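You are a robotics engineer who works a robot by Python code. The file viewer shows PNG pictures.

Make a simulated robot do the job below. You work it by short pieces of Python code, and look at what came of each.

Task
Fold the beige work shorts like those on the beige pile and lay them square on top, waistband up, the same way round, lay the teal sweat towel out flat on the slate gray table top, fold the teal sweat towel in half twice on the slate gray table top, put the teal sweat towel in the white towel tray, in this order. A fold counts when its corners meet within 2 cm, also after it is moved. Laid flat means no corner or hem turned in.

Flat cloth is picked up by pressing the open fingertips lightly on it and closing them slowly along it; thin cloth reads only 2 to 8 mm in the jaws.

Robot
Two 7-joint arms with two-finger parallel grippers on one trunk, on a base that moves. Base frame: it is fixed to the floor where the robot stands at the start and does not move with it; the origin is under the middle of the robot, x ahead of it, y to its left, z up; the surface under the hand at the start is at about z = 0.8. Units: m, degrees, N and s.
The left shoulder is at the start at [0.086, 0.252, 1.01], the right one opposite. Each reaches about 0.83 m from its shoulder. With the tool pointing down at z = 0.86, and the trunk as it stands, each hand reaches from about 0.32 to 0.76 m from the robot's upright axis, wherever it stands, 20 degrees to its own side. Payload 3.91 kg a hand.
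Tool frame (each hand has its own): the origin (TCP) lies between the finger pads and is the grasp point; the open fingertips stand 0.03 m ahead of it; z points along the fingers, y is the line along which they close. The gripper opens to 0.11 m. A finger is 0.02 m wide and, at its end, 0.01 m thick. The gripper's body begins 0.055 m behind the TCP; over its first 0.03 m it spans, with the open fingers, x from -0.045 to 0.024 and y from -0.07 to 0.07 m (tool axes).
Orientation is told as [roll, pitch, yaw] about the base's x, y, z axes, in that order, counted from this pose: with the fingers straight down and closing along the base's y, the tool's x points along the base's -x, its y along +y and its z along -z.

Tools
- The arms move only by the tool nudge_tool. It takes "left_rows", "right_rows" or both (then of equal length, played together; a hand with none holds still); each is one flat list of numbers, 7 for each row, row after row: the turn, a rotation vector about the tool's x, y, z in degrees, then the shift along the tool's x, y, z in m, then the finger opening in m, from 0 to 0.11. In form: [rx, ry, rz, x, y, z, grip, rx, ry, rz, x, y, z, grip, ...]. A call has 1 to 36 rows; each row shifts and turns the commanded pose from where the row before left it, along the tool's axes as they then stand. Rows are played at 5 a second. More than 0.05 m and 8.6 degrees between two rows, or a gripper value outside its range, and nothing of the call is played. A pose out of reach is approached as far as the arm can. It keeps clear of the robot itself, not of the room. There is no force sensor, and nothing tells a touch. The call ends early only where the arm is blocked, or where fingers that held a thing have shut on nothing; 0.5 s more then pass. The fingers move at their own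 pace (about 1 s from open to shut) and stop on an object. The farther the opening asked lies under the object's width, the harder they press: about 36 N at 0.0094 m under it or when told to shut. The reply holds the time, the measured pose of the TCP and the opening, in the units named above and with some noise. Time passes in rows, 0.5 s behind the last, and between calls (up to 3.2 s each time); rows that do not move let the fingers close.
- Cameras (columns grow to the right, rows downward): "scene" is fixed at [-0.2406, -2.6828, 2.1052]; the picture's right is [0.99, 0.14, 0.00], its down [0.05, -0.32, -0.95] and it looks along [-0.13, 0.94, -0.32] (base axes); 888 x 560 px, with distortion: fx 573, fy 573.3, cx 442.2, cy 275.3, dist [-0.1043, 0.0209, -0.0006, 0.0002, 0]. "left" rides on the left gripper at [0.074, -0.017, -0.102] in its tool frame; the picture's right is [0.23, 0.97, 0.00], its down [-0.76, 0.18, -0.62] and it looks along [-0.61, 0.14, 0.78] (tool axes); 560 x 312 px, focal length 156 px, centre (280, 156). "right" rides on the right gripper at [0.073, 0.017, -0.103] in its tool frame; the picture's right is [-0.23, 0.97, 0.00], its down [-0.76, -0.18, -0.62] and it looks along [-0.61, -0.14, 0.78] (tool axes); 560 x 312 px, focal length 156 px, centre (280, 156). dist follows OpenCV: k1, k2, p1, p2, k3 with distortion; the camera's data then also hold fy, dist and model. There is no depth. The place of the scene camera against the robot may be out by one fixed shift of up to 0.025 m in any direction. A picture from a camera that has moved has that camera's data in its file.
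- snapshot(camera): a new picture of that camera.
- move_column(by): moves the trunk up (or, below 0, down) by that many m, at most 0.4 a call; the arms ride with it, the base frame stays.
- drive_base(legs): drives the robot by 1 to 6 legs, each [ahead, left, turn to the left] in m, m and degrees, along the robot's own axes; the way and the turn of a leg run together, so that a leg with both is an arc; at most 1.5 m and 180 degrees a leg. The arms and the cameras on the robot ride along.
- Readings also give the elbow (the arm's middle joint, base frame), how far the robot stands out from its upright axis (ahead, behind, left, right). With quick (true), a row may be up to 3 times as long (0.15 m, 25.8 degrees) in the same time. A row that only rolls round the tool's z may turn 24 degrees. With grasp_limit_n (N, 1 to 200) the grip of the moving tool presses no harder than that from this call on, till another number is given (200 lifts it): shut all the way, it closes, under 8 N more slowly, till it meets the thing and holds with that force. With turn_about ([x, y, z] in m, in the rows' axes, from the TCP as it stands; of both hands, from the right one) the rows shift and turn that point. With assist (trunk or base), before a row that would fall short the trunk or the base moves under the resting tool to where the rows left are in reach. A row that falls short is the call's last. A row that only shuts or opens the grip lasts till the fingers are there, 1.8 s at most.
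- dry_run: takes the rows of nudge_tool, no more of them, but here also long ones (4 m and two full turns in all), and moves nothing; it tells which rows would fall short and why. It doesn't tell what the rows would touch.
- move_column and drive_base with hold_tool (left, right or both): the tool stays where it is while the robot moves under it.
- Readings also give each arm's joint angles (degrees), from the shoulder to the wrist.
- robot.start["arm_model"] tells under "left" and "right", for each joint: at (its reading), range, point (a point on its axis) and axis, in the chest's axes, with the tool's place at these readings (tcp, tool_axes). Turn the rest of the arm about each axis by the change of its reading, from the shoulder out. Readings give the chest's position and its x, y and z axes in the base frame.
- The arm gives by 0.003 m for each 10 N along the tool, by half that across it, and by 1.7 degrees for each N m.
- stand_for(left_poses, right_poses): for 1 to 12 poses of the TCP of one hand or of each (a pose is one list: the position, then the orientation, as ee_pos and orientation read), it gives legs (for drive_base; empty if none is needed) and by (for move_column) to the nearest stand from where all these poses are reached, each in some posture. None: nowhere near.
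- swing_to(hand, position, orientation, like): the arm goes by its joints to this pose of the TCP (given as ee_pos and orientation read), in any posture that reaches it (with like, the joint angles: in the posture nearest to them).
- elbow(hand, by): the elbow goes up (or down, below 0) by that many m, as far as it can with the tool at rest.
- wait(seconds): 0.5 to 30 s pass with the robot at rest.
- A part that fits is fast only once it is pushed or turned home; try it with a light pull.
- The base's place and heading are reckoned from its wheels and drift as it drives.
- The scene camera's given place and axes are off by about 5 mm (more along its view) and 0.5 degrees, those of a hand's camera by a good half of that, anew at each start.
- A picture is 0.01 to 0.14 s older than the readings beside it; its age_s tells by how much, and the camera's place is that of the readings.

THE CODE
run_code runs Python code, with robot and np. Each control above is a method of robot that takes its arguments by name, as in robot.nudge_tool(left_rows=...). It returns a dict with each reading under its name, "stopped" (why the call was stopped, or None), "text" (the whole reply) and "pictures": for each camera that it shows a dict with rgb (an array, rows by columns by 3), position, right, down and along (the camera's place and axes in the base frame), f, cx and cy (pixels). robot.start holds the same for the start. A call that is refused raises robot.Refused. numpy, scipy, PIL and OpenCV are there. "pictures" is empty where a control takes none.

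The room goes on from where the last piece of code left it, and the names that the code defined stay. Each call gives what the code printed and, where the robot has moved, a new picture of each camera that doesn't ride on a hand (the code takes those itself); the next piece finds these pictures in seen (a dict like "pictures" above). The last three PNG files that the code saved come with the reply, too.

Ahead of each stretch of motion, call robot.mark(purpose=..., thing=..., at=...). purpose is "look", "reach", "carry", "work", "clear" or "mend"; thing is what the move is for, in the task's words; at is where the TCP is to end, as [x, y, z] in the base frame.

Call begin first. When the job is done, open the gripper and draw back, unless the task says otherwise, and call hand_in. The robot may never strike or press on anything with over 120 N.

Request:
begin()

```text
The code runs in /workdir/runs/start0.
time: 0.0
left_ee_pos: [0.3842, 0.2006, 1.1202]
left_orientation: [-0.3, 0.5, 0.0]
left_gripper_width: 0.1099
left_joint angles: [158.7, 43.1, -75.2, 107.5, 128.7, -115.3, 76.8]
left_elbow: [0.301, 0.4581, 1.1611]
right_ee_pos: [0.4006, -0.1557, 1.1522]
right_orientation: [-0.2, -0.2, 0.5]
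right_gripper_width: 0.1099
right_joint angles: [163.1, 33.7, -78.3, 97.5, -51.1, 115.2, -104.3]
right_elbow: [0.3128, -0.4119, 1.1951]
trunk travel left (down, up): [-0.27, 0.245]
robot x, y, heading: [0.0007, -0.0008, 0.0]
stands out: [0.45, 0.32, 0.53, 0.48]
chest position: [0.0695, -0.0, 1.0216]
chest axes: [[0.8172, 0.0, -0.5763], [0.0, 1.0, 0.0], [0.5763, 0.0, 0.8172]]
at 0 s; pictures: scene
```

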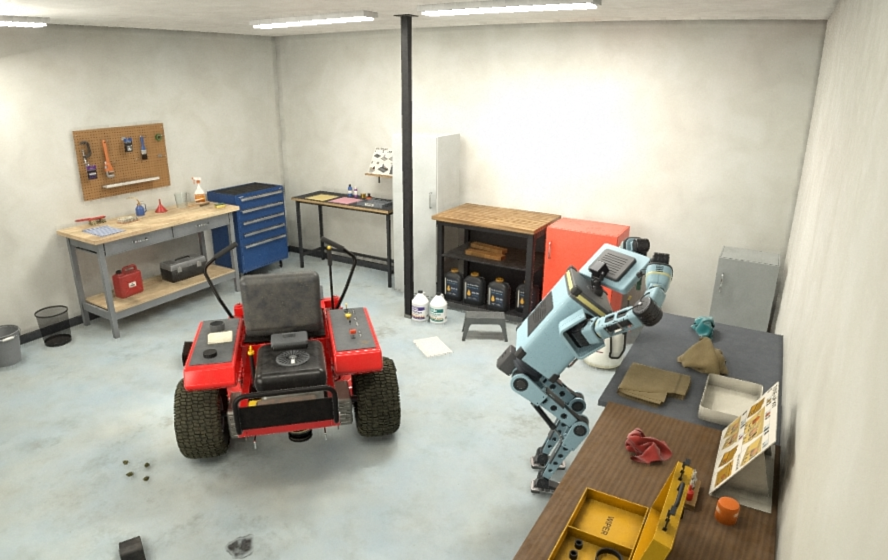

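```python
from PIL import Image
import json
print(robot.start.keys())
print({k:v for k,v in robot.start.items() if k not in('pictures','text')})
def save(p,name,scale=1,crop=None):
    im=Image.fromarray(p['rgb'] if isinstance(p,dict) else p)
    if crop: im=im.crop(crop)
    if scale!=1: im=im.resize((int(im.width*scale),int(im.height*scale)),Image.LANCZOS)
    im.save(name)
S=robot.snapshot(camera='scene'); print(S.keys())
s0=S['pictures']['scene']
l0=robot.snapshot(camera='left')['pictures']['left']
r0=robot.snapshot(camera='right')['pictures']['right']
for p in (s0,l0,r0): print({k:v for k,v in p.items() if k!='rgb'})
save(s0,'s.png',5,(590,290,810,450)); save(l0,'l.png',2); save(r0,'r.png',2)
```

```text
dict_keys(['stopped', 'text', 'time', 'left_ee_pos', 'left_orientation', 'left_gripper_width', 'left_joint angles', 'left_elbow', 'right_ee_pos', 'right_orientation', 'right_gripper_width', 'right_joint angles', 'right_elbow', 'trunk travel left (down, up)', 'robot x, y, heading', 'stands out', 'chest position', 'chest axes', 'pictures', 'arm_model'])
{'stopped': None, 'time': 0.0, 'left_ee_pos': [0.3842, 0.2006, 1.1202], 'left_orientation': [-0.3, 0.5, 0.0], 'left_gripper_width': 0.1099, 'left_joint angles': [158.7, 43.1, -75.2, 107.5, 128.7, -115.3, 76.8], 'left_elbow': [0.301, 0.4581, 1.1611], 'right_ee_pos': [0.4006, -0.1557, 1.1522], 'right_orientation': [-0.2, -0.2, 0.5], 'right_gripper_width': 0.1099, 'right_joint angles': [163.1, 33.7, -78.3, 97.5, -51.1, 115.2, -104.3], 'right_elbow': [0.3128, -0.4119, 1.1951], 'trunk travel left (down, up)': [-0.27, 0.245], 'robot x, y, heading': [0.0007, -0.0008, 0.0], 'stands out': [0.45, 0.32, 0.53, 0.48], 'chest position': [0.0695, -0.0, 1.0216], 'chest axes': [[0.8172, 0.0, -0.5763], [0.0, 1.0, 0.0], [0.5763, 0.0, 0.8172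]], 'arm_model': {'left': {'at': [158.66, 43.12, -75.23, 107.48, 128.73, -115.3, 76.85], 'range': [[-66.0, 170.0], [-23.0, 147.0], [-147.0, 147.0], [2.0, 144.0], [-164.0, 164.0], [-115.0, 115.0], [-172.0, 172.0]], 'point': [[0.02, 0.182, 0.0], [0.02, 0.252, 0.0], [0.0465, 0.3202, 0.0679], [0.1085, 0.4583, 0.2475], [0.1085, 0.3852, 0.3197], [0.0925, 0.2017, 0.4182], [0.1238, 0.2014, 0.373]], 'axis': [[0.0, -1.0, 0.0], [-0.9315, 0.0, 0.3638], [-0.2656, -0.6836, -0.6799], [0.9641, -0.1861, -0.1895], [0.0769, 0.8785, -0.4715], [-0.8015, -0.2268, -0.5533], [-0.569, 0.0048, 0.8223]], 'slides': [False, False, False, False, False, False, False], 'tcp': [0.2006, 0.2007, 0.262], 'tool_axes': [[-0.8223, 0.0007, -0.569], [0.0033, 1.0, -0.0035], [0.569, -0.0048, -0.8223]]}, 'right': {'at': [163.11, 33.67, -78.27, 97.5, -51.14, 115.22, -104.34], 'range': [[-66.0, 170.0], [-23.0, 147.0], [-147.0, 147.0], [2.0, 144.0], [-164.0, 164.0], [-115.0, 115.0], [-172.0, 172.0]], 'point': [[0.02, -0.182, 0.0], [0.02, -0.252, 0.0], [0.0441, -0.3074, 0.0795], [0.0994, -0.4121, 0.2824], [0.0997, -0.3388, 0.3545], [0.0855, -0.1549, 0.4526], [0.1173, -0.1552, 0.4077]], 'axis': [[0.0, -1.0, 0.0], [0.9569, 0.0, -0.2905], [0.2418, -0.5544, 0.7964], [-0.9696, -0.1692, 0.1766], [-0.0681, 0.8803, 0.4696], [-0.7913, 0.239, -0.5628], [0.5787, -0.0043, -0.8155]], 'slides': [False, False, False, False, False, False, False], 'tcp': [0.1954, -0.1557, 0.2976], 'tool_axes': [[-0.8155, -0.009, -0.5787], [-0.0049, 1.0, -0.0087], [0.5787, -0.0043, -0.8155]]}}}
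dict_keys(['stopped', 'text', 'taken', 'pictures'])
{'position': array([-0.2406, -2.6828,  2.1052]), 'right': array([0.99  , 0.1411, 0.    ]), 'down': array([ 0.0455, -0.319 , -0.9466]), 'along': array([-0.1336,  0.9372, -0.3223]), 'f': 573.0, 'cx': 442.2, 'cy': 275.3, 'fy': 573.3, 'dist': array([-0.1043,  0.0209, -0.0006,  0.0002,  0.    ]), 'model': 'radial', 'age_s': 0.098}
{'position': array([0.31  , 0.1836, 1.2231]), 'right': array([-0.2256,  0.9742, -0.0026]), 'down': array([0.7685, 0.1796, 0.6141]), 'along': array([ 0.5986,  0.1365, -0.7893]), 'f': 156.2, 'cx': 280.0, 'cy': 156.0, 'age_s': 0.054}
{'position': array([ 0.3265, -0.1396,  1.2542]), 'right': array([ 0.2194,  0.9756, -0.0041]), 'down': array([ 0.7623, -0.1688,  0.6248]), 'along': array([ 0.6089, -0.1402, -0.7808]), 'f': 156.2, 'cx': 280.0, 'cy': 156.0, 'age_s': 0.043}
at 0 s; pictures: s.png, l.png, r.png
```

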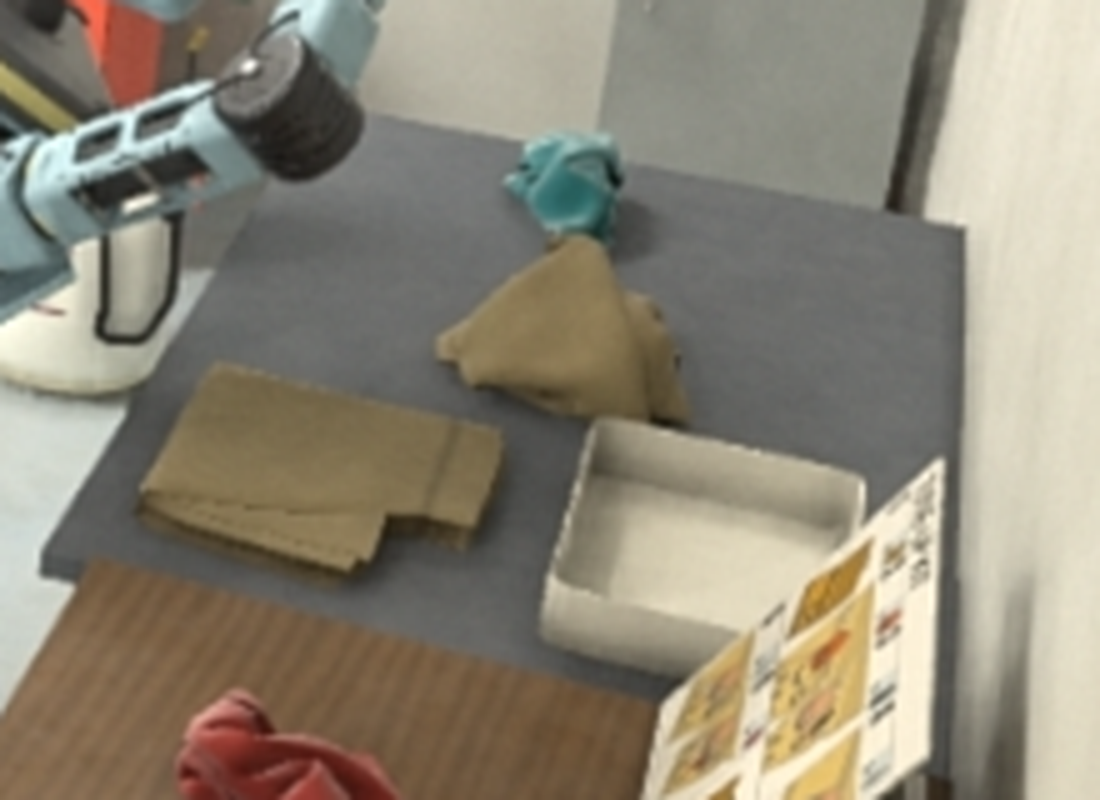

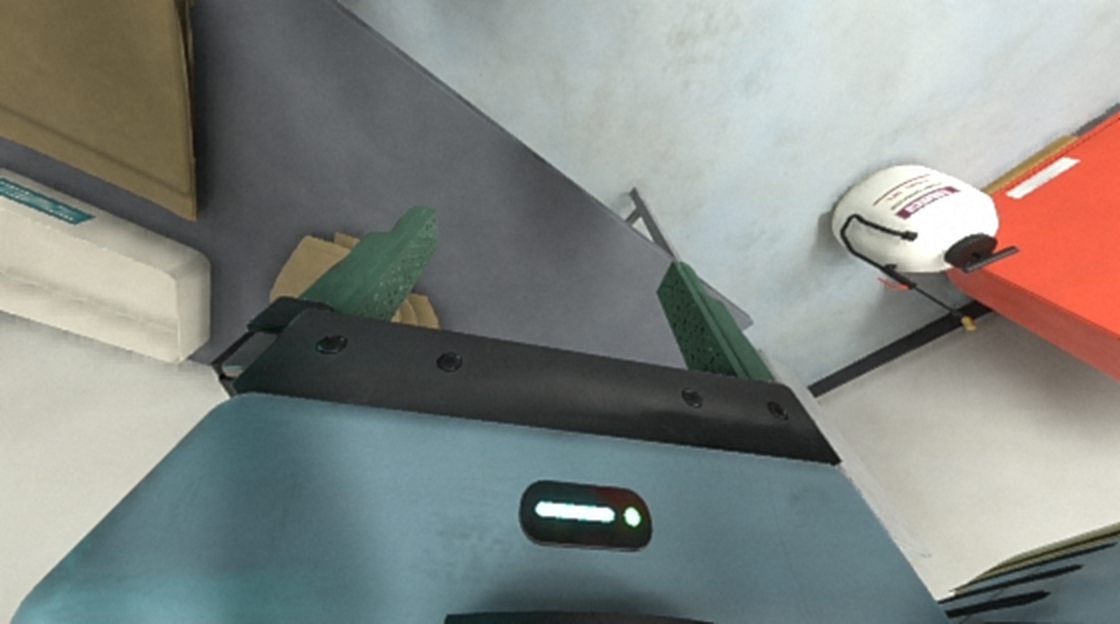

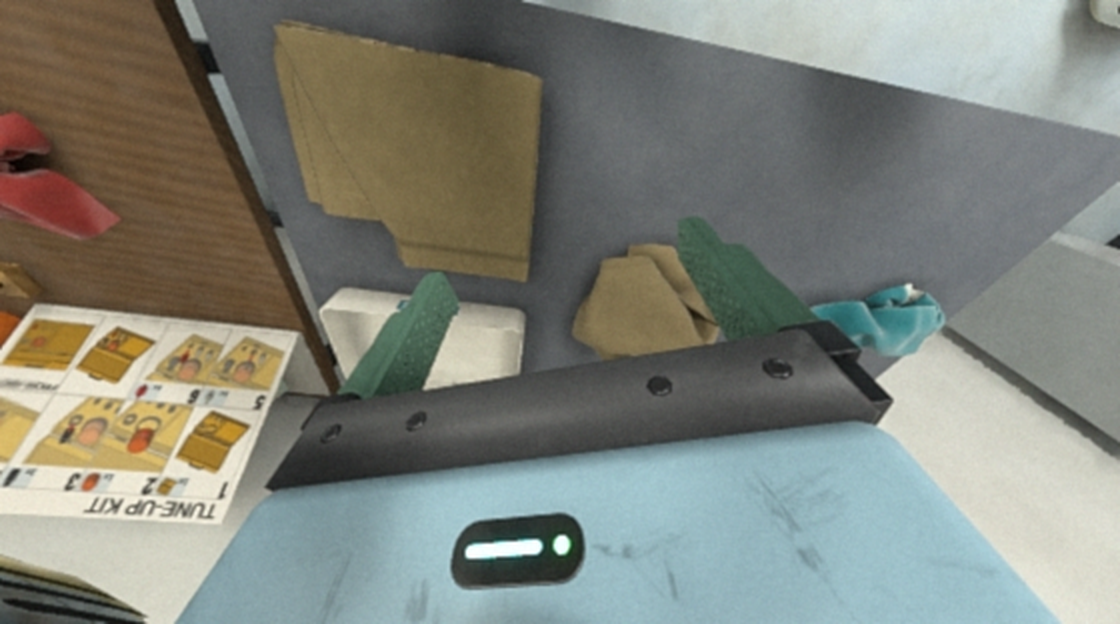

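```python
import cv2
from PIL import ImageDraw
def proj(p,P):
    P=np.asarray(P,float); d=P-np.array(p['position'])
    x=d@np.array(p['right']); y=d@np.array(p['down']); z=d@np.array(p['along'])
    z=np.where(z<1e-3,1e-3,z)
    a=x/z;b=y/z
    if 'dist' in p:
        k1,k2,p1,p2,k3=p['dist']; r2=a*a+b*b; k=1+k1*r2+k2*r2**2+k3*r2**3
        a,b=a*k+2*p1*a*b+p2*(r2+2*a*a), b*k+p1*(r2+2*b*b)+2*p2*a*b
    return np.stack([p['cx']+p['f']*a,p['cy']+p.get('fy',p['f'])*b],-1)
def ray(p,u,v):
    a=(u-p['cx'])/p['f']; b=(v-p['cy'])/p.get('fy',p['f'])
    if 'dist' in p:
        a,b=cv2.undistortPoints(np.array([[[a,b]]],float),np.eye(3),np.array(p['dist'],float))[0,0]
    d=np.array(p['along'])+a*np.array(p['right'])+b*np.array(p['down'])
    return np.array(p['position']),d/np.linalg.norm(d)
def unproj(p,u,v,z):
    o,d=ray(p,u,v); return o+d*(z-o[2])/d[2]
def tri(obs):
    A=np.zeros((3,3));b=np.zeros(3); rs=[ray(*o) for o in obs]
    for o,d in rs:
        M=np.eye(3)-np.outer(d,d);A+=M;b+=M@o
    X=np.linalg.solve(A,b)
    return X,[round(float(np.linalg.norm(np.cross(X-o,d))),4) for o,d in rs]
def ortho(p,name=None,z=0.8,xr=(0.2,1.1),yr=(-0.6,0.8),res=0.0012,grid=0.1,pts=None):
    # up = +x, left = +y
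    xs=np.arange(xr[1],xr[0],-res); ys=np.arange(yr[1],yr[0],-res)
    X,Y=np.meshgrid(xs,ys,indexing='ij')
    uv=proj(p,np.stack([X,Y,np.full_like(X,z)],-1)).astype(np.float32)
    im=cv2.remap(p['rgb'],uv[...,0],uv[...,1],cv2.INTER_CUBIC)
    I=Image.fromarray(im)
    if grid:
        D=ImageDraw.Draw(I,'RGBA')
        for x in np.arange(np.ceil(xr[0]/grid)*grid,xr[1],grid):
            r=(xr[1]-x)/res; D.line([(0,r),(I.width,r)],fill=(255,255,0,60)); D.text((2,r-11),f'{x:.2f}',fill=(255,255,0,255))
        for y in np.arange(np.ceil(yr[0]/grid)*grid,yr[1],grid):
            c=(yr[1]-y)/res; D.line([(c,0),(c,I.height)],fill=(255,255,0,60)); D.text((c+2,2),f'{y:.2f}',fill=(255,255,0,255))
    if pts is not None:
        D=ImageDraw.Draw(I)
        for q in pts:
            r=(xr[1]-q[0])/res;c=(yr[1]-q[1])/res; D.ellipse([c-3,r-3,c+3,r+3],outline=(255,0,0))
    if name: I.save(name)
    return I
ortho(s0,'s.png');ortho(l0,'l.png');ortho(r0,'r.png')
print('pile near-left corner',tri([(s0,590+217/5,290+363/5),(r0,541/2,74/2)]))
print('pile far-left',tri([(s0,590+502/5,290+430/5),(r0,527/2,281/2),(l0,196/2,221/2)]))
print('table far left corner?',tri([(s0,590+963/5,290+228/5),(r0,942/2,327/2)]))
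```

```text
pile near-left corner (array([ 0.32634064, -0.16179235,  0.84224652]), [0.0051, 0.0051])
pile far-left (array([ 0.5729884 , -0.24838762,  0.83262691]), [0.0039, 0.0083, 0.0053])
table far left corner? (array([1.63470601, 1.28835493, 0.30894525]), [0.1056, 0.1056])
at 0 s; pictures: s.png, l.png, r.png
```

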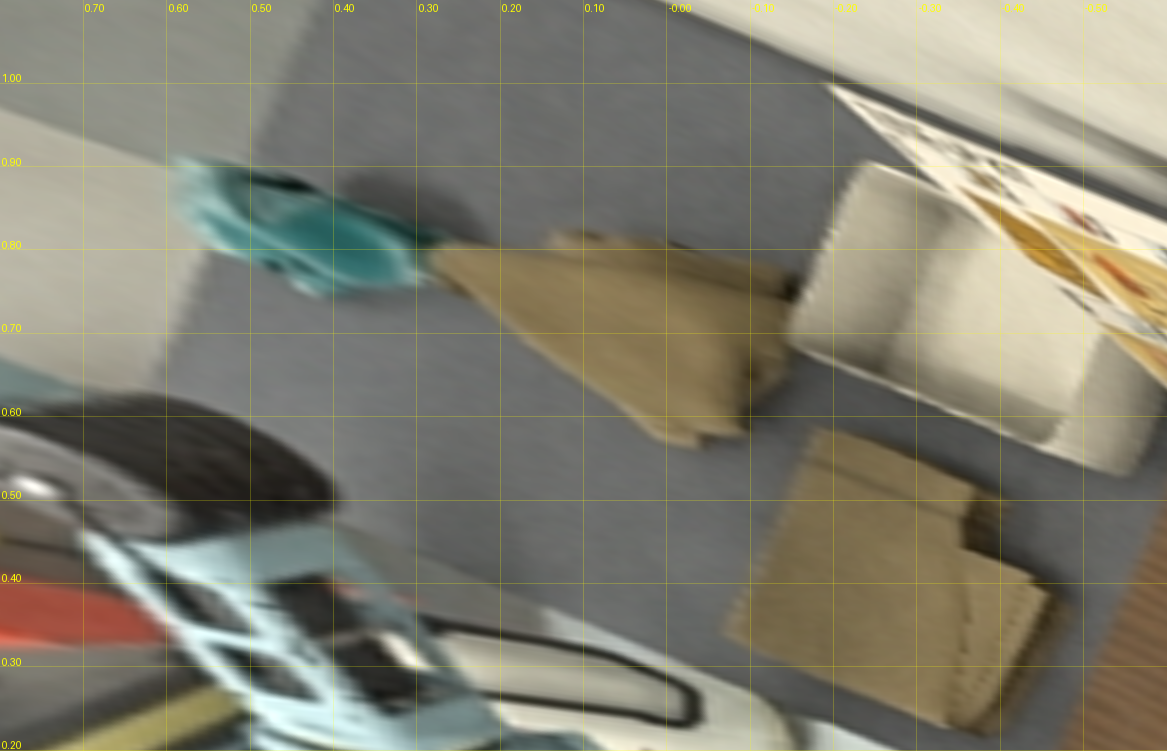

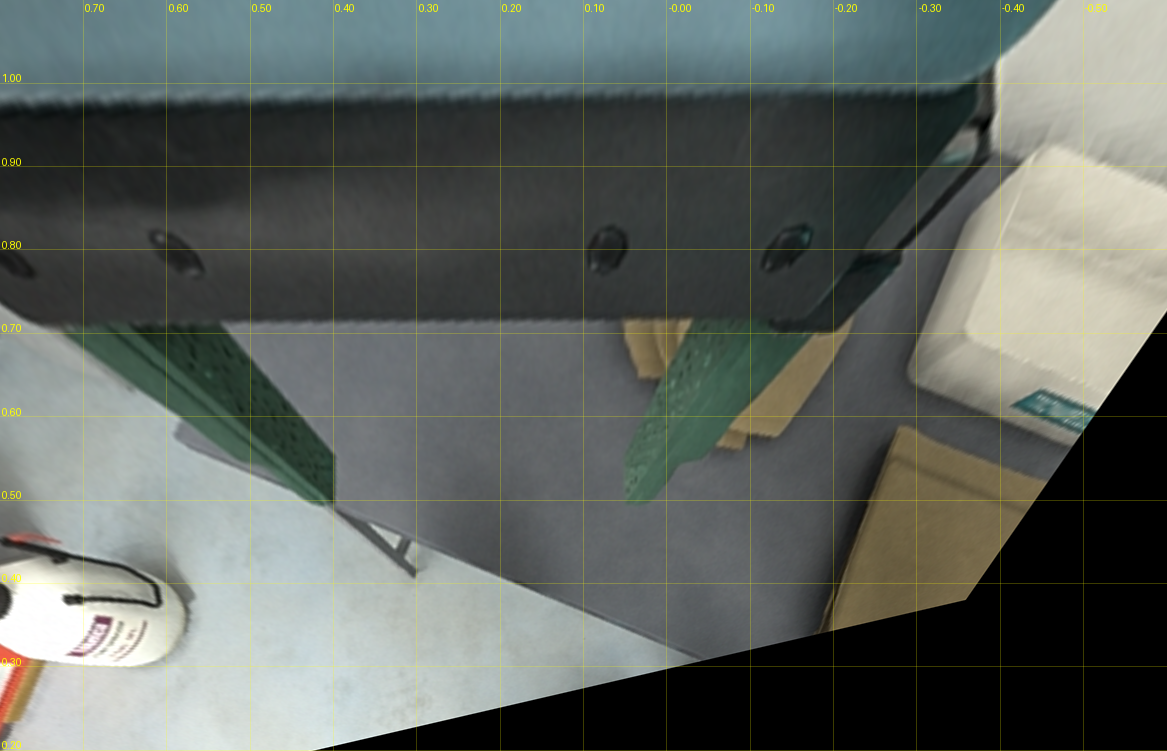

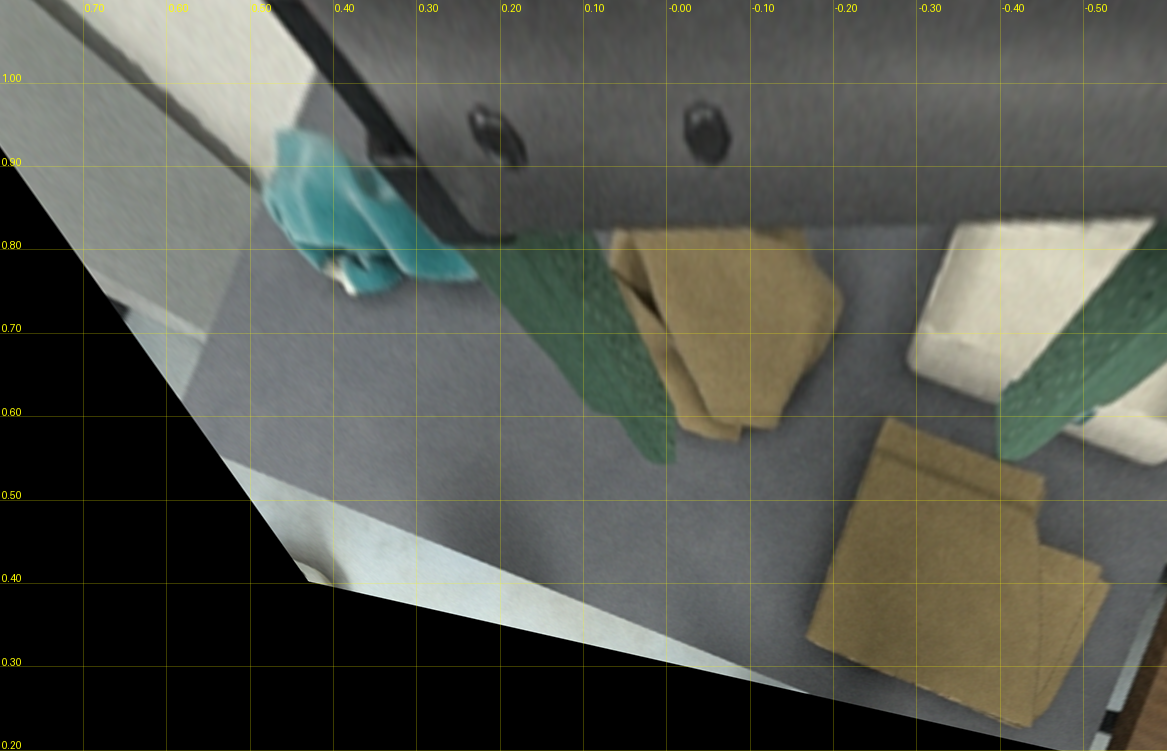

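```python
def snap(cam,n=4):
    ps=[robot.snapshot(camera=cam)['pictures'][cam] for _ in range(n)]
    p=dict(ps[-1]); p['rgb']=np.mean([q['rgb'].astype(float) for q in ps],0).round().astype(np.uint8)
    for k in('position','right','down','along'): p[k]=np.mean([q[k] for q in ps],0)
    return p
s0=snap('scene',8); l0=snap('left',8); r0=snap('right',8)
def enh(p,name,crop,scale,lo=1,hi=99):
    a=np.array(Image.fromarray(p['rgb']).crop(crop)).astype(float)
    l,h=np.percentile(a,lo),np.percentile(a,hi)
    a=np.clip((a-l)/(h-l)*255,0,255).astype(np.uint8)
    im=Image.fromarray(a); im=im.resize((int(im.width*scale),int(im.height*scale)),Image.BICUBIC); im.save(name)
enh(r0,'r.png',(120,0,290,160),6)
enh(s0,'s.png',(605,305,745,415),8)
enh(r0,'l.png',(270,100,490,200),5)
```

```text
at 0 s; pictures: r.png, s.png, l.png
```

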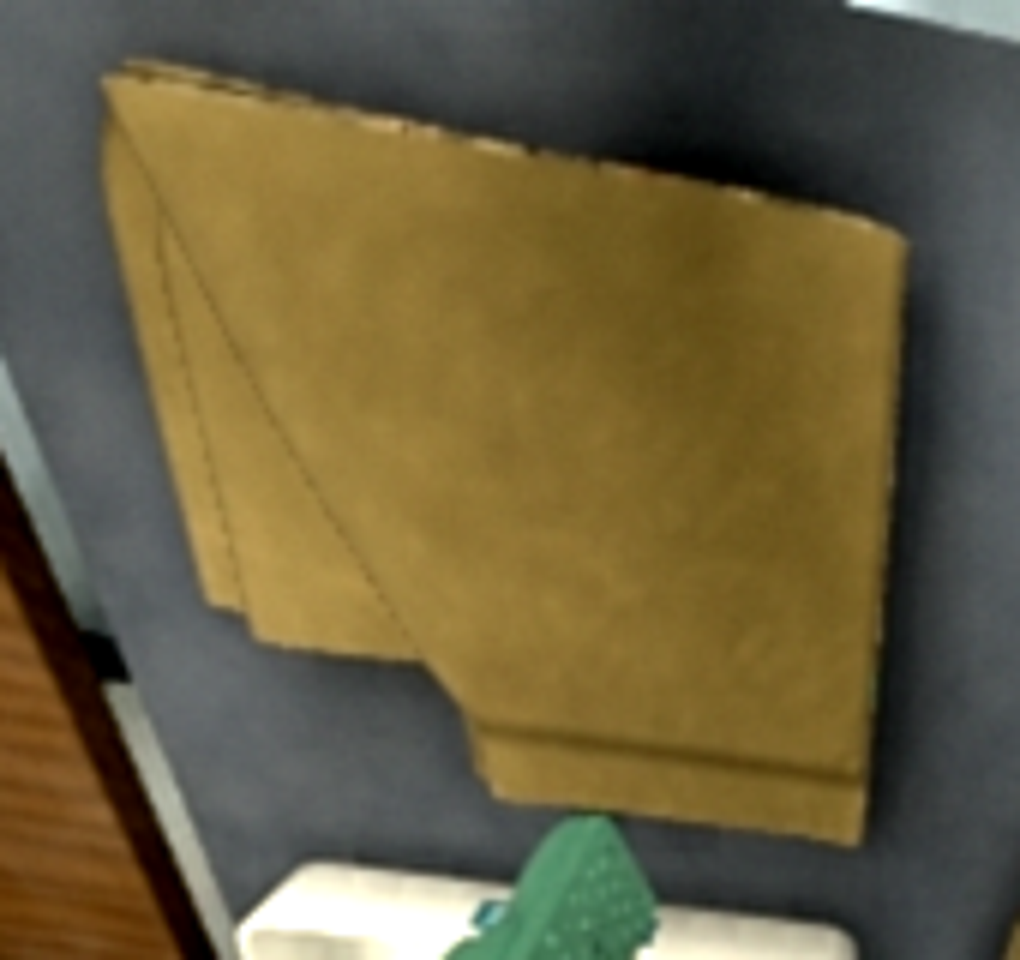

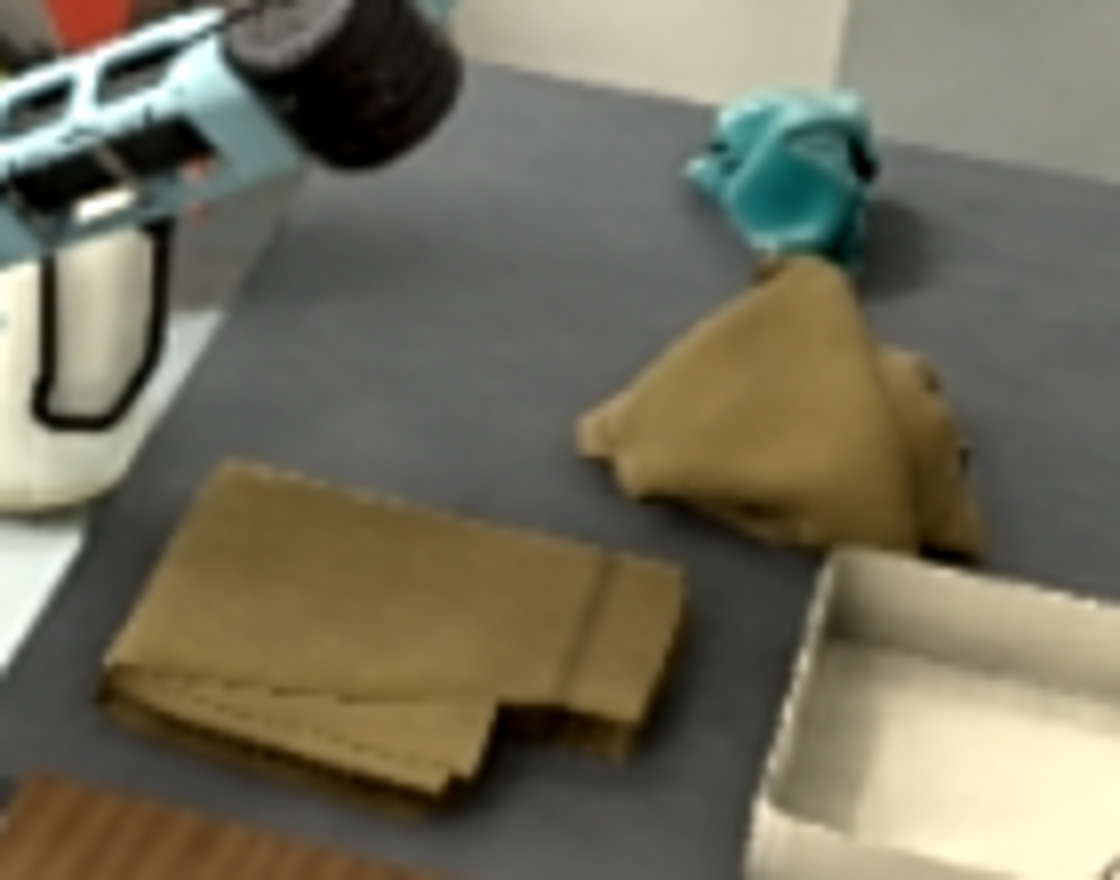

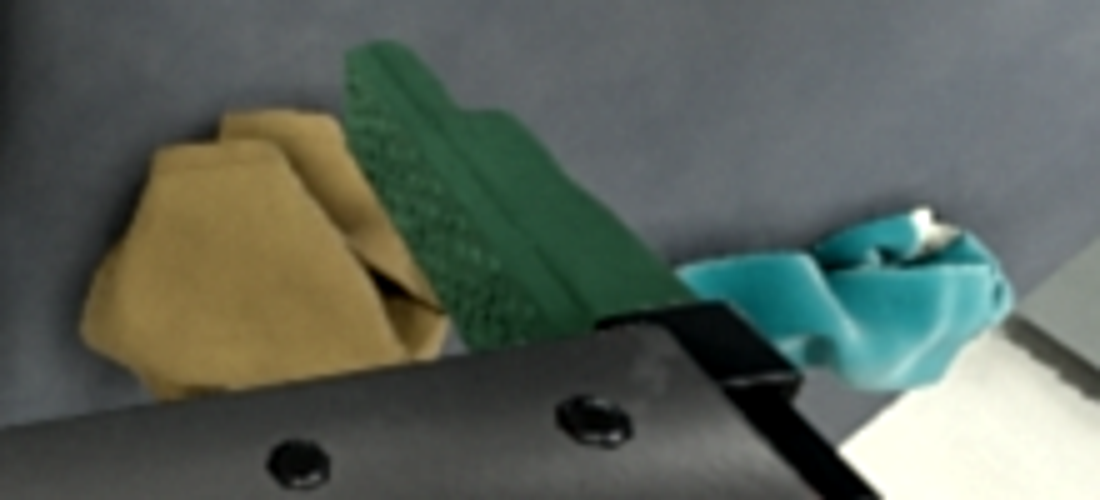

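```python
# table near edge from hand cams
def edge_pts(p,cols,r0_,r1_):
    g=p['rgb'].astype(float).mean(2); out=[]
    for c in cols:
        a,b=r0_(c),r1_(c); seg=g[a:b,c]; d=np.diff(seg); i=np.argmin(d)
        if 0<i<len(d)-1:
            w=-np.minimum(d[i-1:i+2],0); off=(w*np.array([-1,0,1])).sum()/w.sum()
            out.append((c,a+i+0.5+off))
    return out
er=edge_pts(r0,range(290,550,10),lambda c:max(0,int((c-262)*0.22)-6),lambda c:int((c-262)*0.22)+8)
el=edge_pts(l0,range(180,300,8),lambda c:max(0,int((c-168)*0.76)-7),lambda c:int((c-168)*0.76)+7)
for z in(0.78,0.79,0.80,0.81,0.82):
    o=[]
    for p,e in((r0,er),(l0,el)):
        P=np.array([unproj(p,u,v,z) for u,v in e]); k=np.polyfit(P[:,1],P[:,0],1); o.append((np.degrees(np.arctan(k[0])).round(2),k[1].round(4)))
    print(z,o)
TH=np.radians(-23.0)
def setframe(th):
    global TH,U,V
    TH=th;U=np.array([np.cos(TH),np.sin(TH),0]);V=np.array([-np.sin(TH),np.cos(TH),0])
setframe(TH)
def W(u,v,z): return U*u+V*v+np.array([0,0,z])
def T(P): P=np.asarray(P); return np.array([P@U,P@V,P[2]])
def orth(p,name=None,z=0.8,ur=(0.2,1.1),vr=(-0.5,0.9),res=0.0012,grid=0.1,pts=None,gain=None):
    us=np.arange(ur[1],ur[0],-res); vs=np.arange(vr[1],vr[0],-res)
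    A,B=np.meshgrid(us,vs,indexing='ij')
    P=A[...,None]*U+B[...,None]*V+np.array([0,0,z])
    uv=proj(p,P).astype(np.float32)
    im=cv2.remap(p['rgb'],uv[...,0],uv[...,1],cv2.INTER_CUBIC)
    if gain: im=np.clip((im.astype(float)-gain[0])*255/(gain[1]-gain[0]),0,255).astype(np.uint8)
    I=Image.fromarray(im); D=ImageDraw.Draw(I,'RGBA')
    if grid:
        for x in np.arange(np.ceil(ur[0]/grid)*grid,ur[1],grid):
            r=(ur[1]-x)/res; D.line([(0,r),(I.width,r)],fill=(255,255,0,50)); D.text((2,r-11),f'{x:.2f}',fill=(255,255,0,255))
        for y in np.arange(np.ceil(vr[0]/grid)*grid,vr[1],grid):
            c=(vr[1]-y)/res; D.line([(c,0),(c,I.height)],fill=(255,255,0,50)); D.text((c+2,2),f'{y:.2f}',fill=(255,255,0,255))
    if pts is not None:
        for q in pts:
            r=(ur[1]-q[0])/res;c=(vr[1]-q[1])/res; D.ellipse([c-3,r-3,c+3,r+3],outline=(255,0,0,255))
    if name: I.save(name)
    return I
orth(r0,'r.png',z=0.83,ur=(0.25,0.72),vr=(-0.42,0.06),res=0.0005,grid=0.05,gain=(50,170))
orth(s0,'s.png',z=0.80,ur=(0.2,1.15),vr=(-0.5,0.95),res=0.0012)
orth(r0,'l.png',z=0.80,ur=(0.2,1.15),vr=(-0.5,0.95),res=0.0012)
```

```text
0.78 [(np.float64(21.95), np.float64(0.3348)), (np.float64(22.55), np.float64(0.3288))]
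0.79 [(np.float64(21.95), np.float64(0.3358)), (np.float64(22.55), np.float64(0.3266))]
0.8 [(np.float64(21.95), np.float64(0.3368)), (np.float64(22.55), np.float64(0.3245))]
0.81 [(np.float64(21.95), np.float64(0.3378)), (np.float64(22.55), np.float64(0.3224))]
0.82 [(np.float64(21.95), np.float64(0.3388)), (np.float64(22.55), np.float64(0.3202))]
at 0 s; pictures: r.png, s.png, l.png
```

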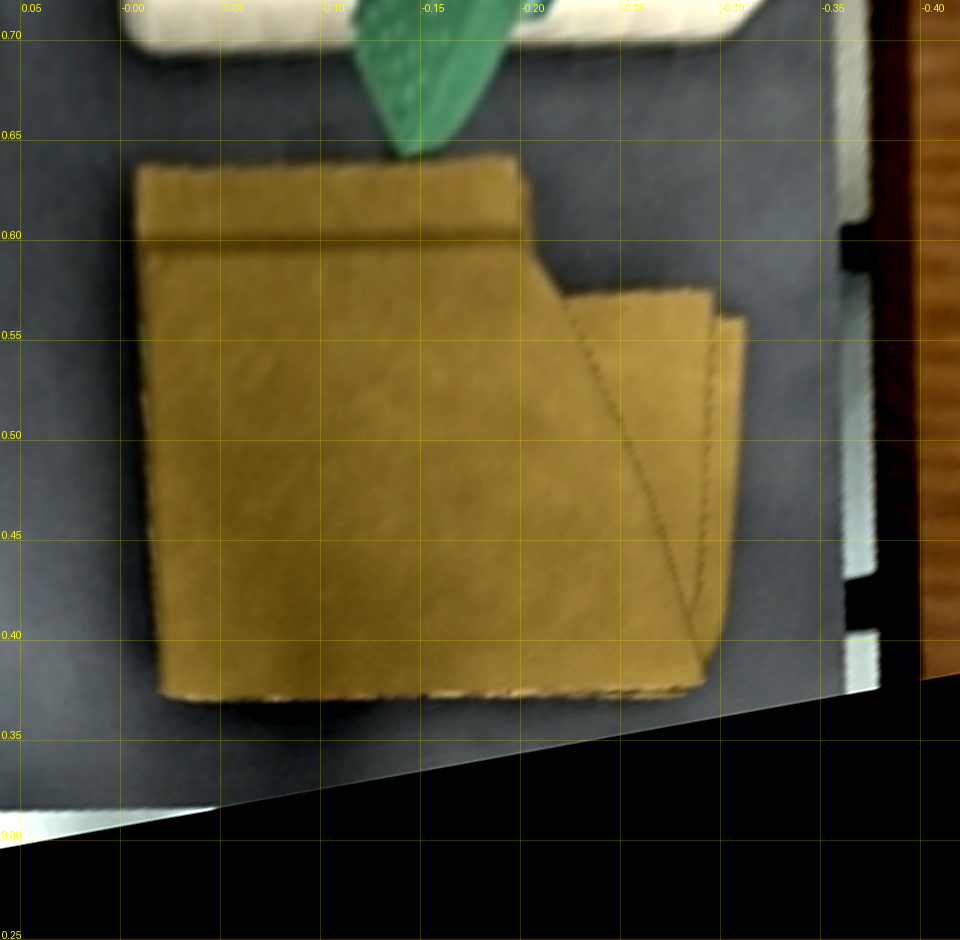

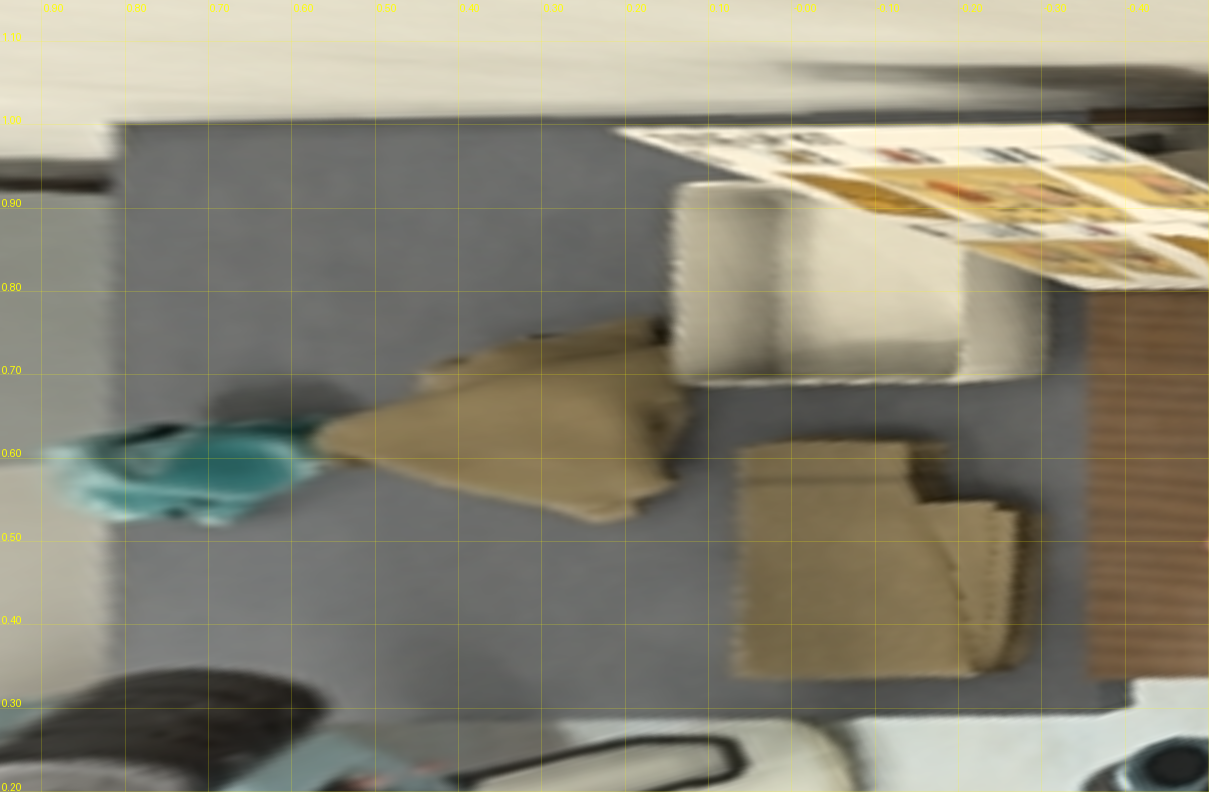

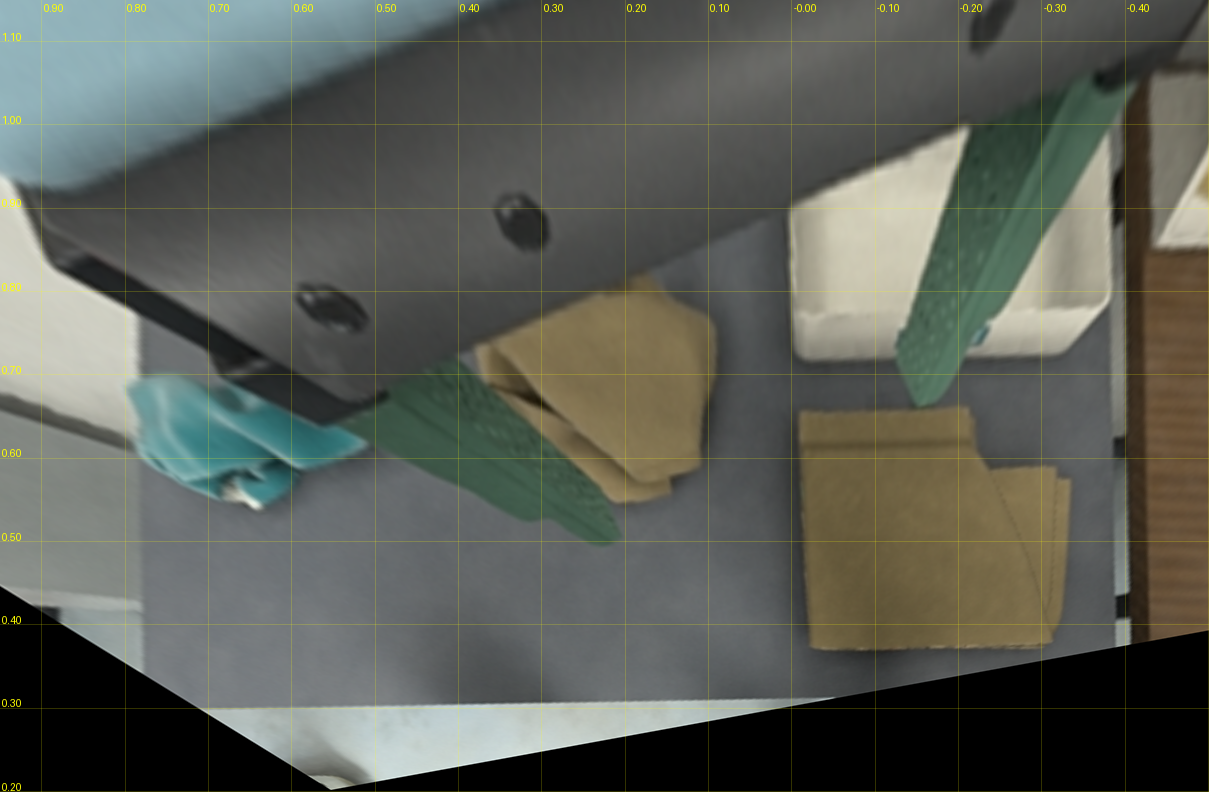

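```python
from scipy.spatial.transform import Rotation as Rot, Slerp
setframe(np.radians(-22.3))
R0=np.diag([-1.,1,-1])
def ori2R(o): return Rot.from_euler('xyz',o,degrees=True).as_matrix()@R0
def R2ori(R): return Rot.from_matrix(R@R0).as_euler('xyz',degrees=True)
ST=dict(robot.start)
def upd(r):
    global ST
    for k,v in r.items():
        if k not in('pictures',): ST[k]=v
    return r
def RT(): return np.stack([U,V,[0,0,1.]],1)   # table->base
def show():
    for h in('left','right'):
        o=R2ori(RT().T@ori2R(ST[h+'_orientation']))
        print(h,T(ST[h+'_ee_pos']).round(4),o.round(1),'w',ST[h+'_gripper_width'],'q',ST[h+'_joint angles'])
    b=ST['robot x, y, heading']; print('base',T([b[0],b[1],0])[:2].round(3),round(b[2]-np.degrees(TH),2),'t',ST['time'],'stopped',ST['stopped'],'chest',T(ST['chest position']).round(3),ST['trunk travel left (down, up)'])
def leg_to(u,v,head=0):
    b=ST['robot x, y, heading']; h0=np.radians(b[2]); th=TH+np.radians(head)-h0
    d=W(u,v,0)[:2]-np.array(b[:2]); c,s=np.cos(h0),np.sin(h0); d=np.array([c*d[0]+s*d[1],-s*d[0]+c*d[1]])
    if abs(th)>1e-4:
        M=np.array([[np.sin(th),-(1-np.cos(th))],[1-np.cos(th),np.sin(th)]])/th; d=np.linalg.solve(M,d)
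    return [float(d[0]),float(d[1]),float(np.degrees(th))]
lg=leg_to(0.0,0.30); print(lg)
robot.mark(purpose='reach',thing='beige work shorts',at=W(0.57,0.2,0.83).tolist())
r=upd(robot.drive_base(legs=[lg])); print(r['text']); show()
l1=snap('left');r1=snap('right')
save(l1,'l.png',2);save(r1,'r.png',2)
```

```text
[0.05753443902024829, 0.296856976733299, -22.3]
time: 3.0
left_ee_pos: [0.5456, 0.3185, 1.1198]
left_orientation: [-0.3, 0.5, -22.2]
left_gripper_width: 0.1099
left_joint angles: [158.7, 43.1, -75.2, 107.5, 128.7, -115.3, 76.8]
left_elbow: [0.565, 0.5879, 1.1609]
right_ee_pos: [0.4265, -0.0177, 1.1523]
right_orientation: [-0.3, -0.2, -21.6]
right_gripper_width: 0.1099
right_joint angles: [163.1, 33.7, -78.3, 97.5, -51.1, 115.2, -104.3]
right_elbow: [0.2481, -0.2228, 1.1949]
trunk travel left (down, up): [-0.27, 0.245]
robot x, y, heading: [0.1129, 0.2762, -22.0]
stands out: [0.45, 0.32, 0.53, 0.48]
chest position: [0.1781, 0.2513, 1.0216]
chest axes: [[0.7567, -0.3086, -0.5764], [0.377, 0.9262, -0.0009], [0.5341, -0.2166, 0.8172]]
left [0.3839 0.5017 1.1198] [-0.3  0.5  0.1] w 0.1099 q [158.7, 43.1, -75.2, 107.5, 128.7, -115.3, 76.8]
right [0.4013 0.1455 1.1523] [-0.3 -0.2  0.7] w 0.1099 q [163.1, 33.7, -78.3, 97.5, -51.1, 115.2, -104.3]
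base [-0.     0.298] 0.3 t 3.0 stopped None chest [0.069 0.3   1.022] [-0.27, 0.245]
at 3 s; pictures: scene, l.png, r.png
```

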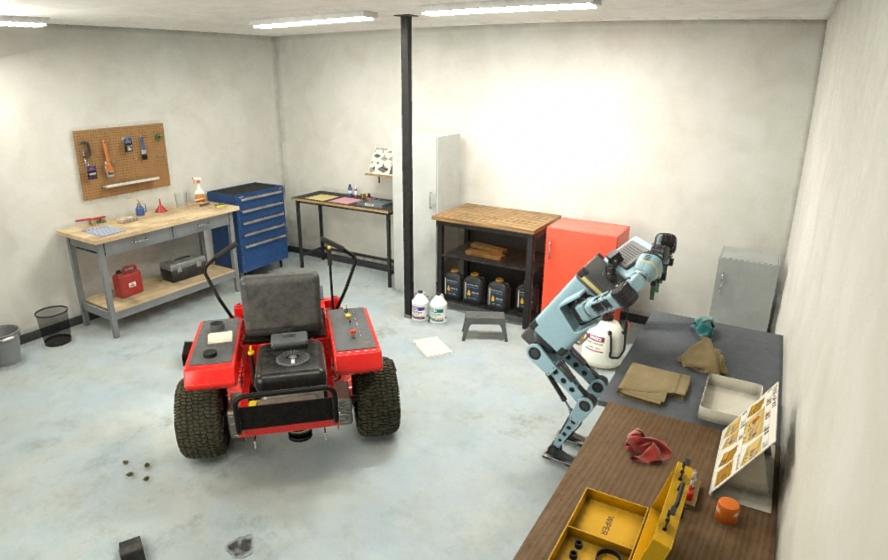

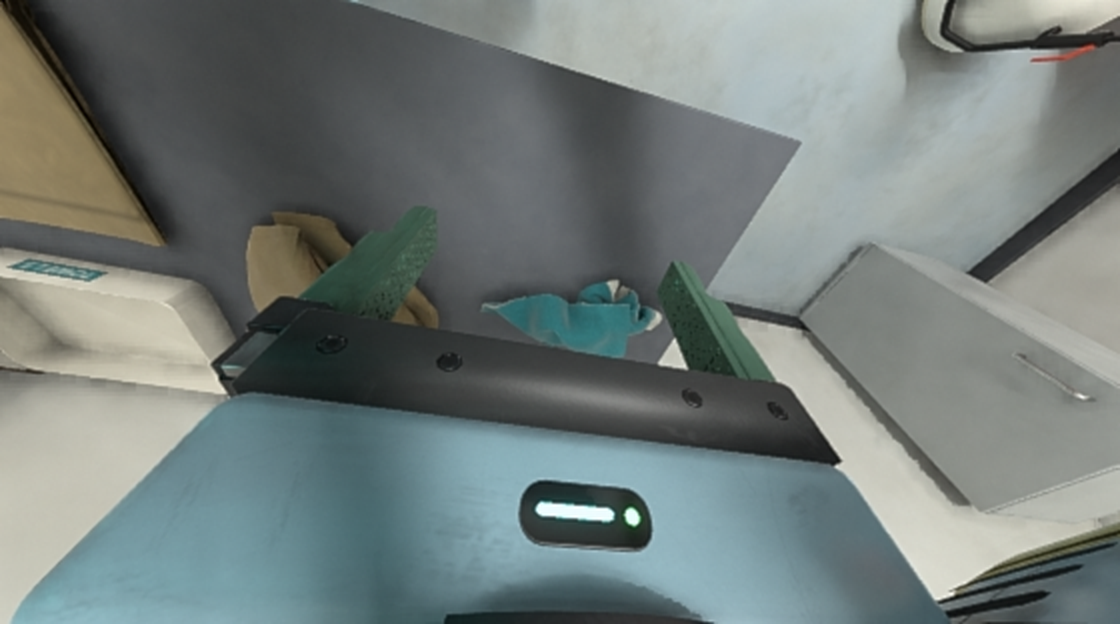

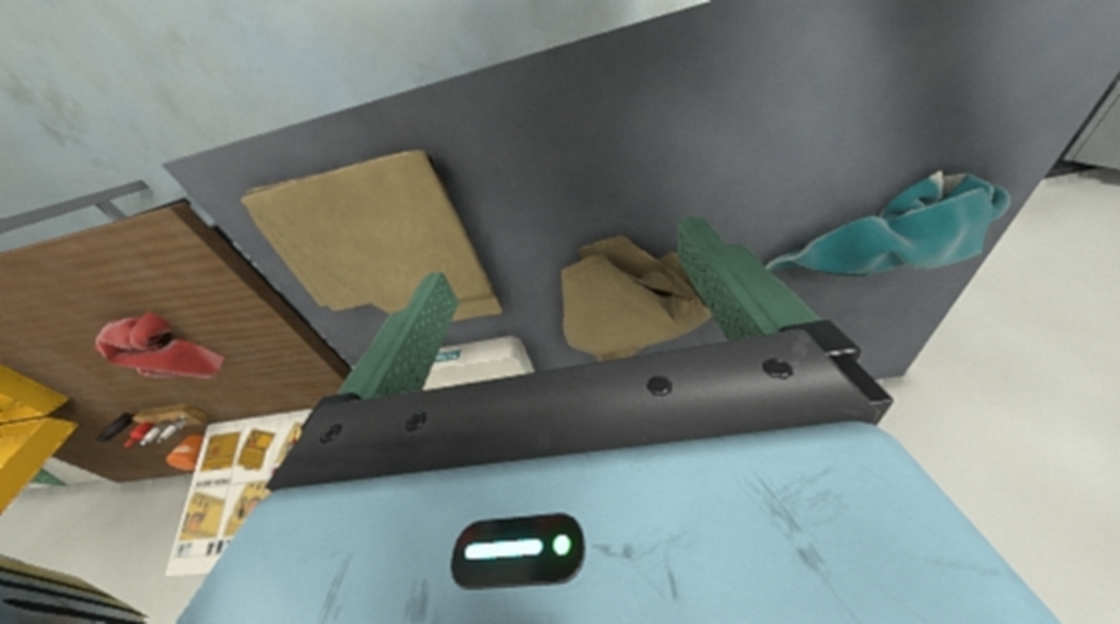

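```python
from scipy.interpolate import PchipInterpolator
def Rtab(o): return RT()@ori2R(o)
def cur(h): return np.array(ST[h+'_ee_pos'],float),ori2R(ST[h+'_orientation'])
GR={'left':0.11,'right':0.11}
def poseT(h):
    p,R=cur(h); return np.r_[T(p),R2ori(RT().T@R),GR[h]]
def dense(h,wps,start=None,K=60):
    # wps: (u,v,z,roll,pitch,yaw,grip) or (pos, Rtable, grip); returns function of s in [0,len(wps)]
    p0,Rr=cur(h) if start is None else start
    Ps=[p0];Rs=[Rr];G=[GR[h]]
    for w in wps:
        if len(w)==3: Ps.append(W(*w[0]));Rs.append(RT()@w[1]);G.append(w[2])
        else: Ps.append(W(*w[:3]));Rs.append(Rtab(w[3:6]));G.append(w[6])
    return np.array(Ps),Rs,np.array(G)
def plan(left=None,right=None,step=0.04,astep=7.0,smooth=True,steps=None,ease=True):
    hs={h:dense(h,w) for h,w in(('left',left),('right',right)) if w is not None}
    n=len(next(iter(hs.values()))[0])-1
    # time per segment
    dt=np.zeros(n)
    for Ps,Rs,G in hs.values():
        assert len(Ps)==n+1
        for i in range(n):
            st=step if steps is None else steps[i]
            a=np.degrees(Rot.from_matrix(Rs[i].T@Rs[i+1]).magnitude())
            dt[i]=max(dt[i],np.linalg.norm(Ps[i+1]-Ps[i])/st,a/astep,abs(G[i+1]-G[i])/0.03,0.3)
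    t=np.r_[0,np.cumsum(dt)]
    N=int(np.ceil(t[-1]))
    while True:
        x=np.linspace(0,1,N+1)
        if ease and N>3:
            w=np.ones(N);w[0]=0.6;w[-1]=0.5; x=np.r_[0,np.cumsum(w)]/w.sum()
        ts=np.clip(x*t[-1],0,t[-1]); out={};ok=True;traj={}
        for h,(Ps,Rs,G) in hs.items():
            if smooth and n>1: P=np.array([W(*q) for q in PchipInterpolator(t,np.array([T(q) for q in Ps]))(ts)])
            else: P=np.stack([np.interp(ts,t,Ps[:,k]) for k in range(3)],1)
            R=Slerp(t,Rot.from_matrix(np.array(Rs)))(ts).as_matrix(); g=np.interp(ts,t,G)
            rows=[]
            for i in range(N):
                rv=np.degrees(Rot.from_matrix(R[i].T@R[i+1]).as_rotvec()); d=R[i].T@(P[i+1]-P[i])
                if np.linalg.norm(rv)>8.5 or np.linalg.norm(d)>0.0495: ok=False
                rows.append([*rv,*d,float(np.clip(g[i+1],0,0.11))])
            out[h]=np.array(rows);traj[h]=(P,R)
        if ok: break
        N+=1
    return out,traj
def kw(rows,a=0,b=None): return {h+'_rows':[float(x) for x in r[a:b].ravel()] for h,r in rows.items()}
def dry(left=None,right=None,**k):
    rows,_=plan(left,right,**k); N=len(next(iter(rows.values())))
    r=robot.dry_run(**kw(rows,0,36)); print('N',N,r['text']); return r
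def play(rows,**extra):
    N=len(next(iter(rows.values())))
    for a in range(0,N,36):
        r=upd(robot.nudge_tool(**kw(rows,a,a+36),**extra))
        for h in rows: GR[h]=float(rows[h][min(a+35,N-1),6])
        if r['stopped']: print('STOPPED',r['text']); break
    return r
def go(left=None,right=None,extra={},quiet=False,**k):
    rows,_=plan(left,right,**k); r=play(rows,**extra)
    if not quiet: show()
    return r
enh(r1,'r.png',(270,105,380,190),9)
enh(l1,'l.png',(110,95,230,175),8)
print(T(tri([(r1,561/2,268/2),(l1,251/2,227/2),(r0,270+156/5,100+147/5)])[0]))
print('pile far-left',T(tri([(r1,502/2,313/2),(l1,165/2,247/2),(r0,527/2,281/2),(l0,196/2,221/2)])[0]))
X,e=tri([(r1,164/2,163/2)]+[(s0,590+42/5,290+552/5)]);print('table corner NR',T(X),e)
```

```text
[0.58358947 0.10162884 0.80818456]
pile far-left [ 0.63545889 -0.01573328  0.82301692]
table corner NR [ 0.30487436 -0.38698368  0.80501974] [0.0104, 0.0104]
at 3 s; pictures: r.png, l.png
```

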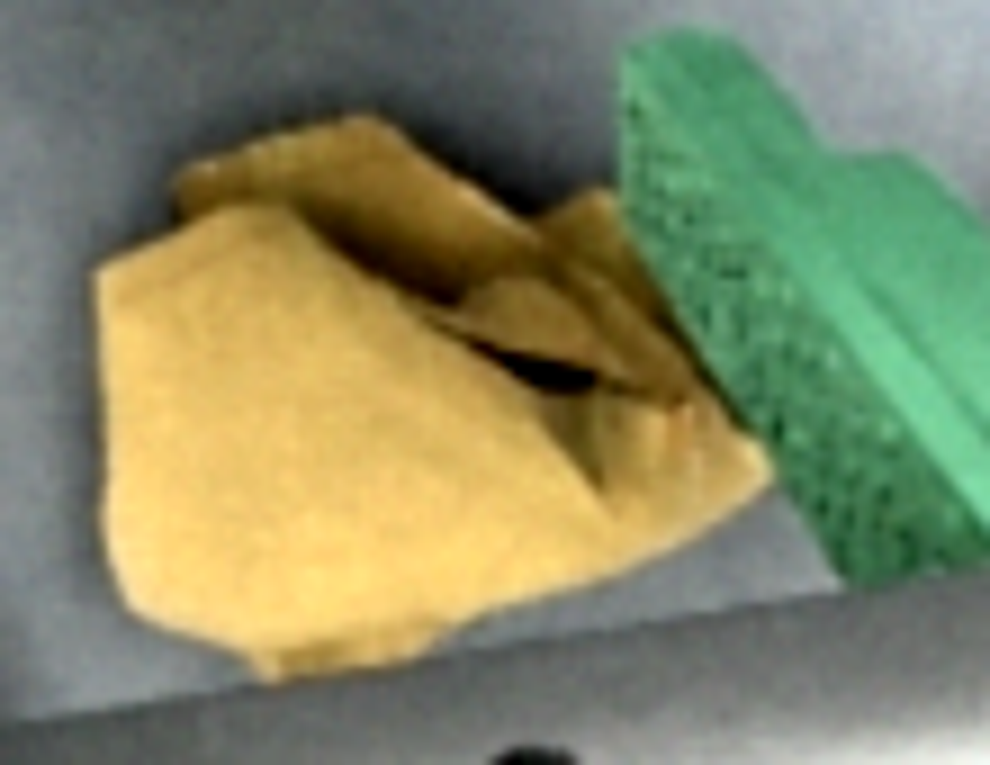

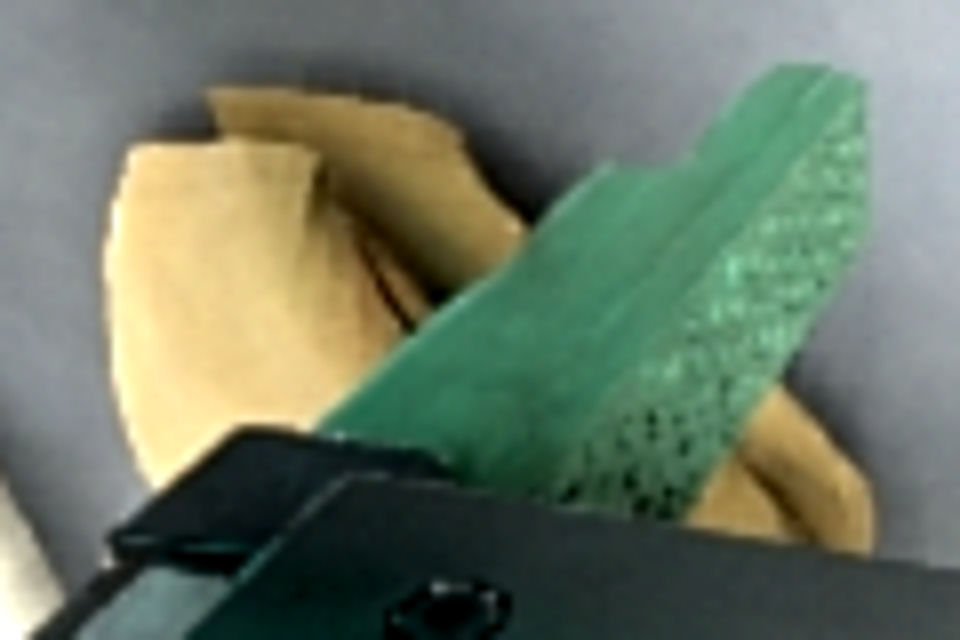

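```python
Lw=[(0.58,0.42,1.02,0,-15,-45,0.11)];Rw=[(0.58,0.15,1.0,0,-15,5,0.11)]
dry(Lw,Rw)
```

```text
N 7 every row is in reach
at 3 s; pictures: scene
```

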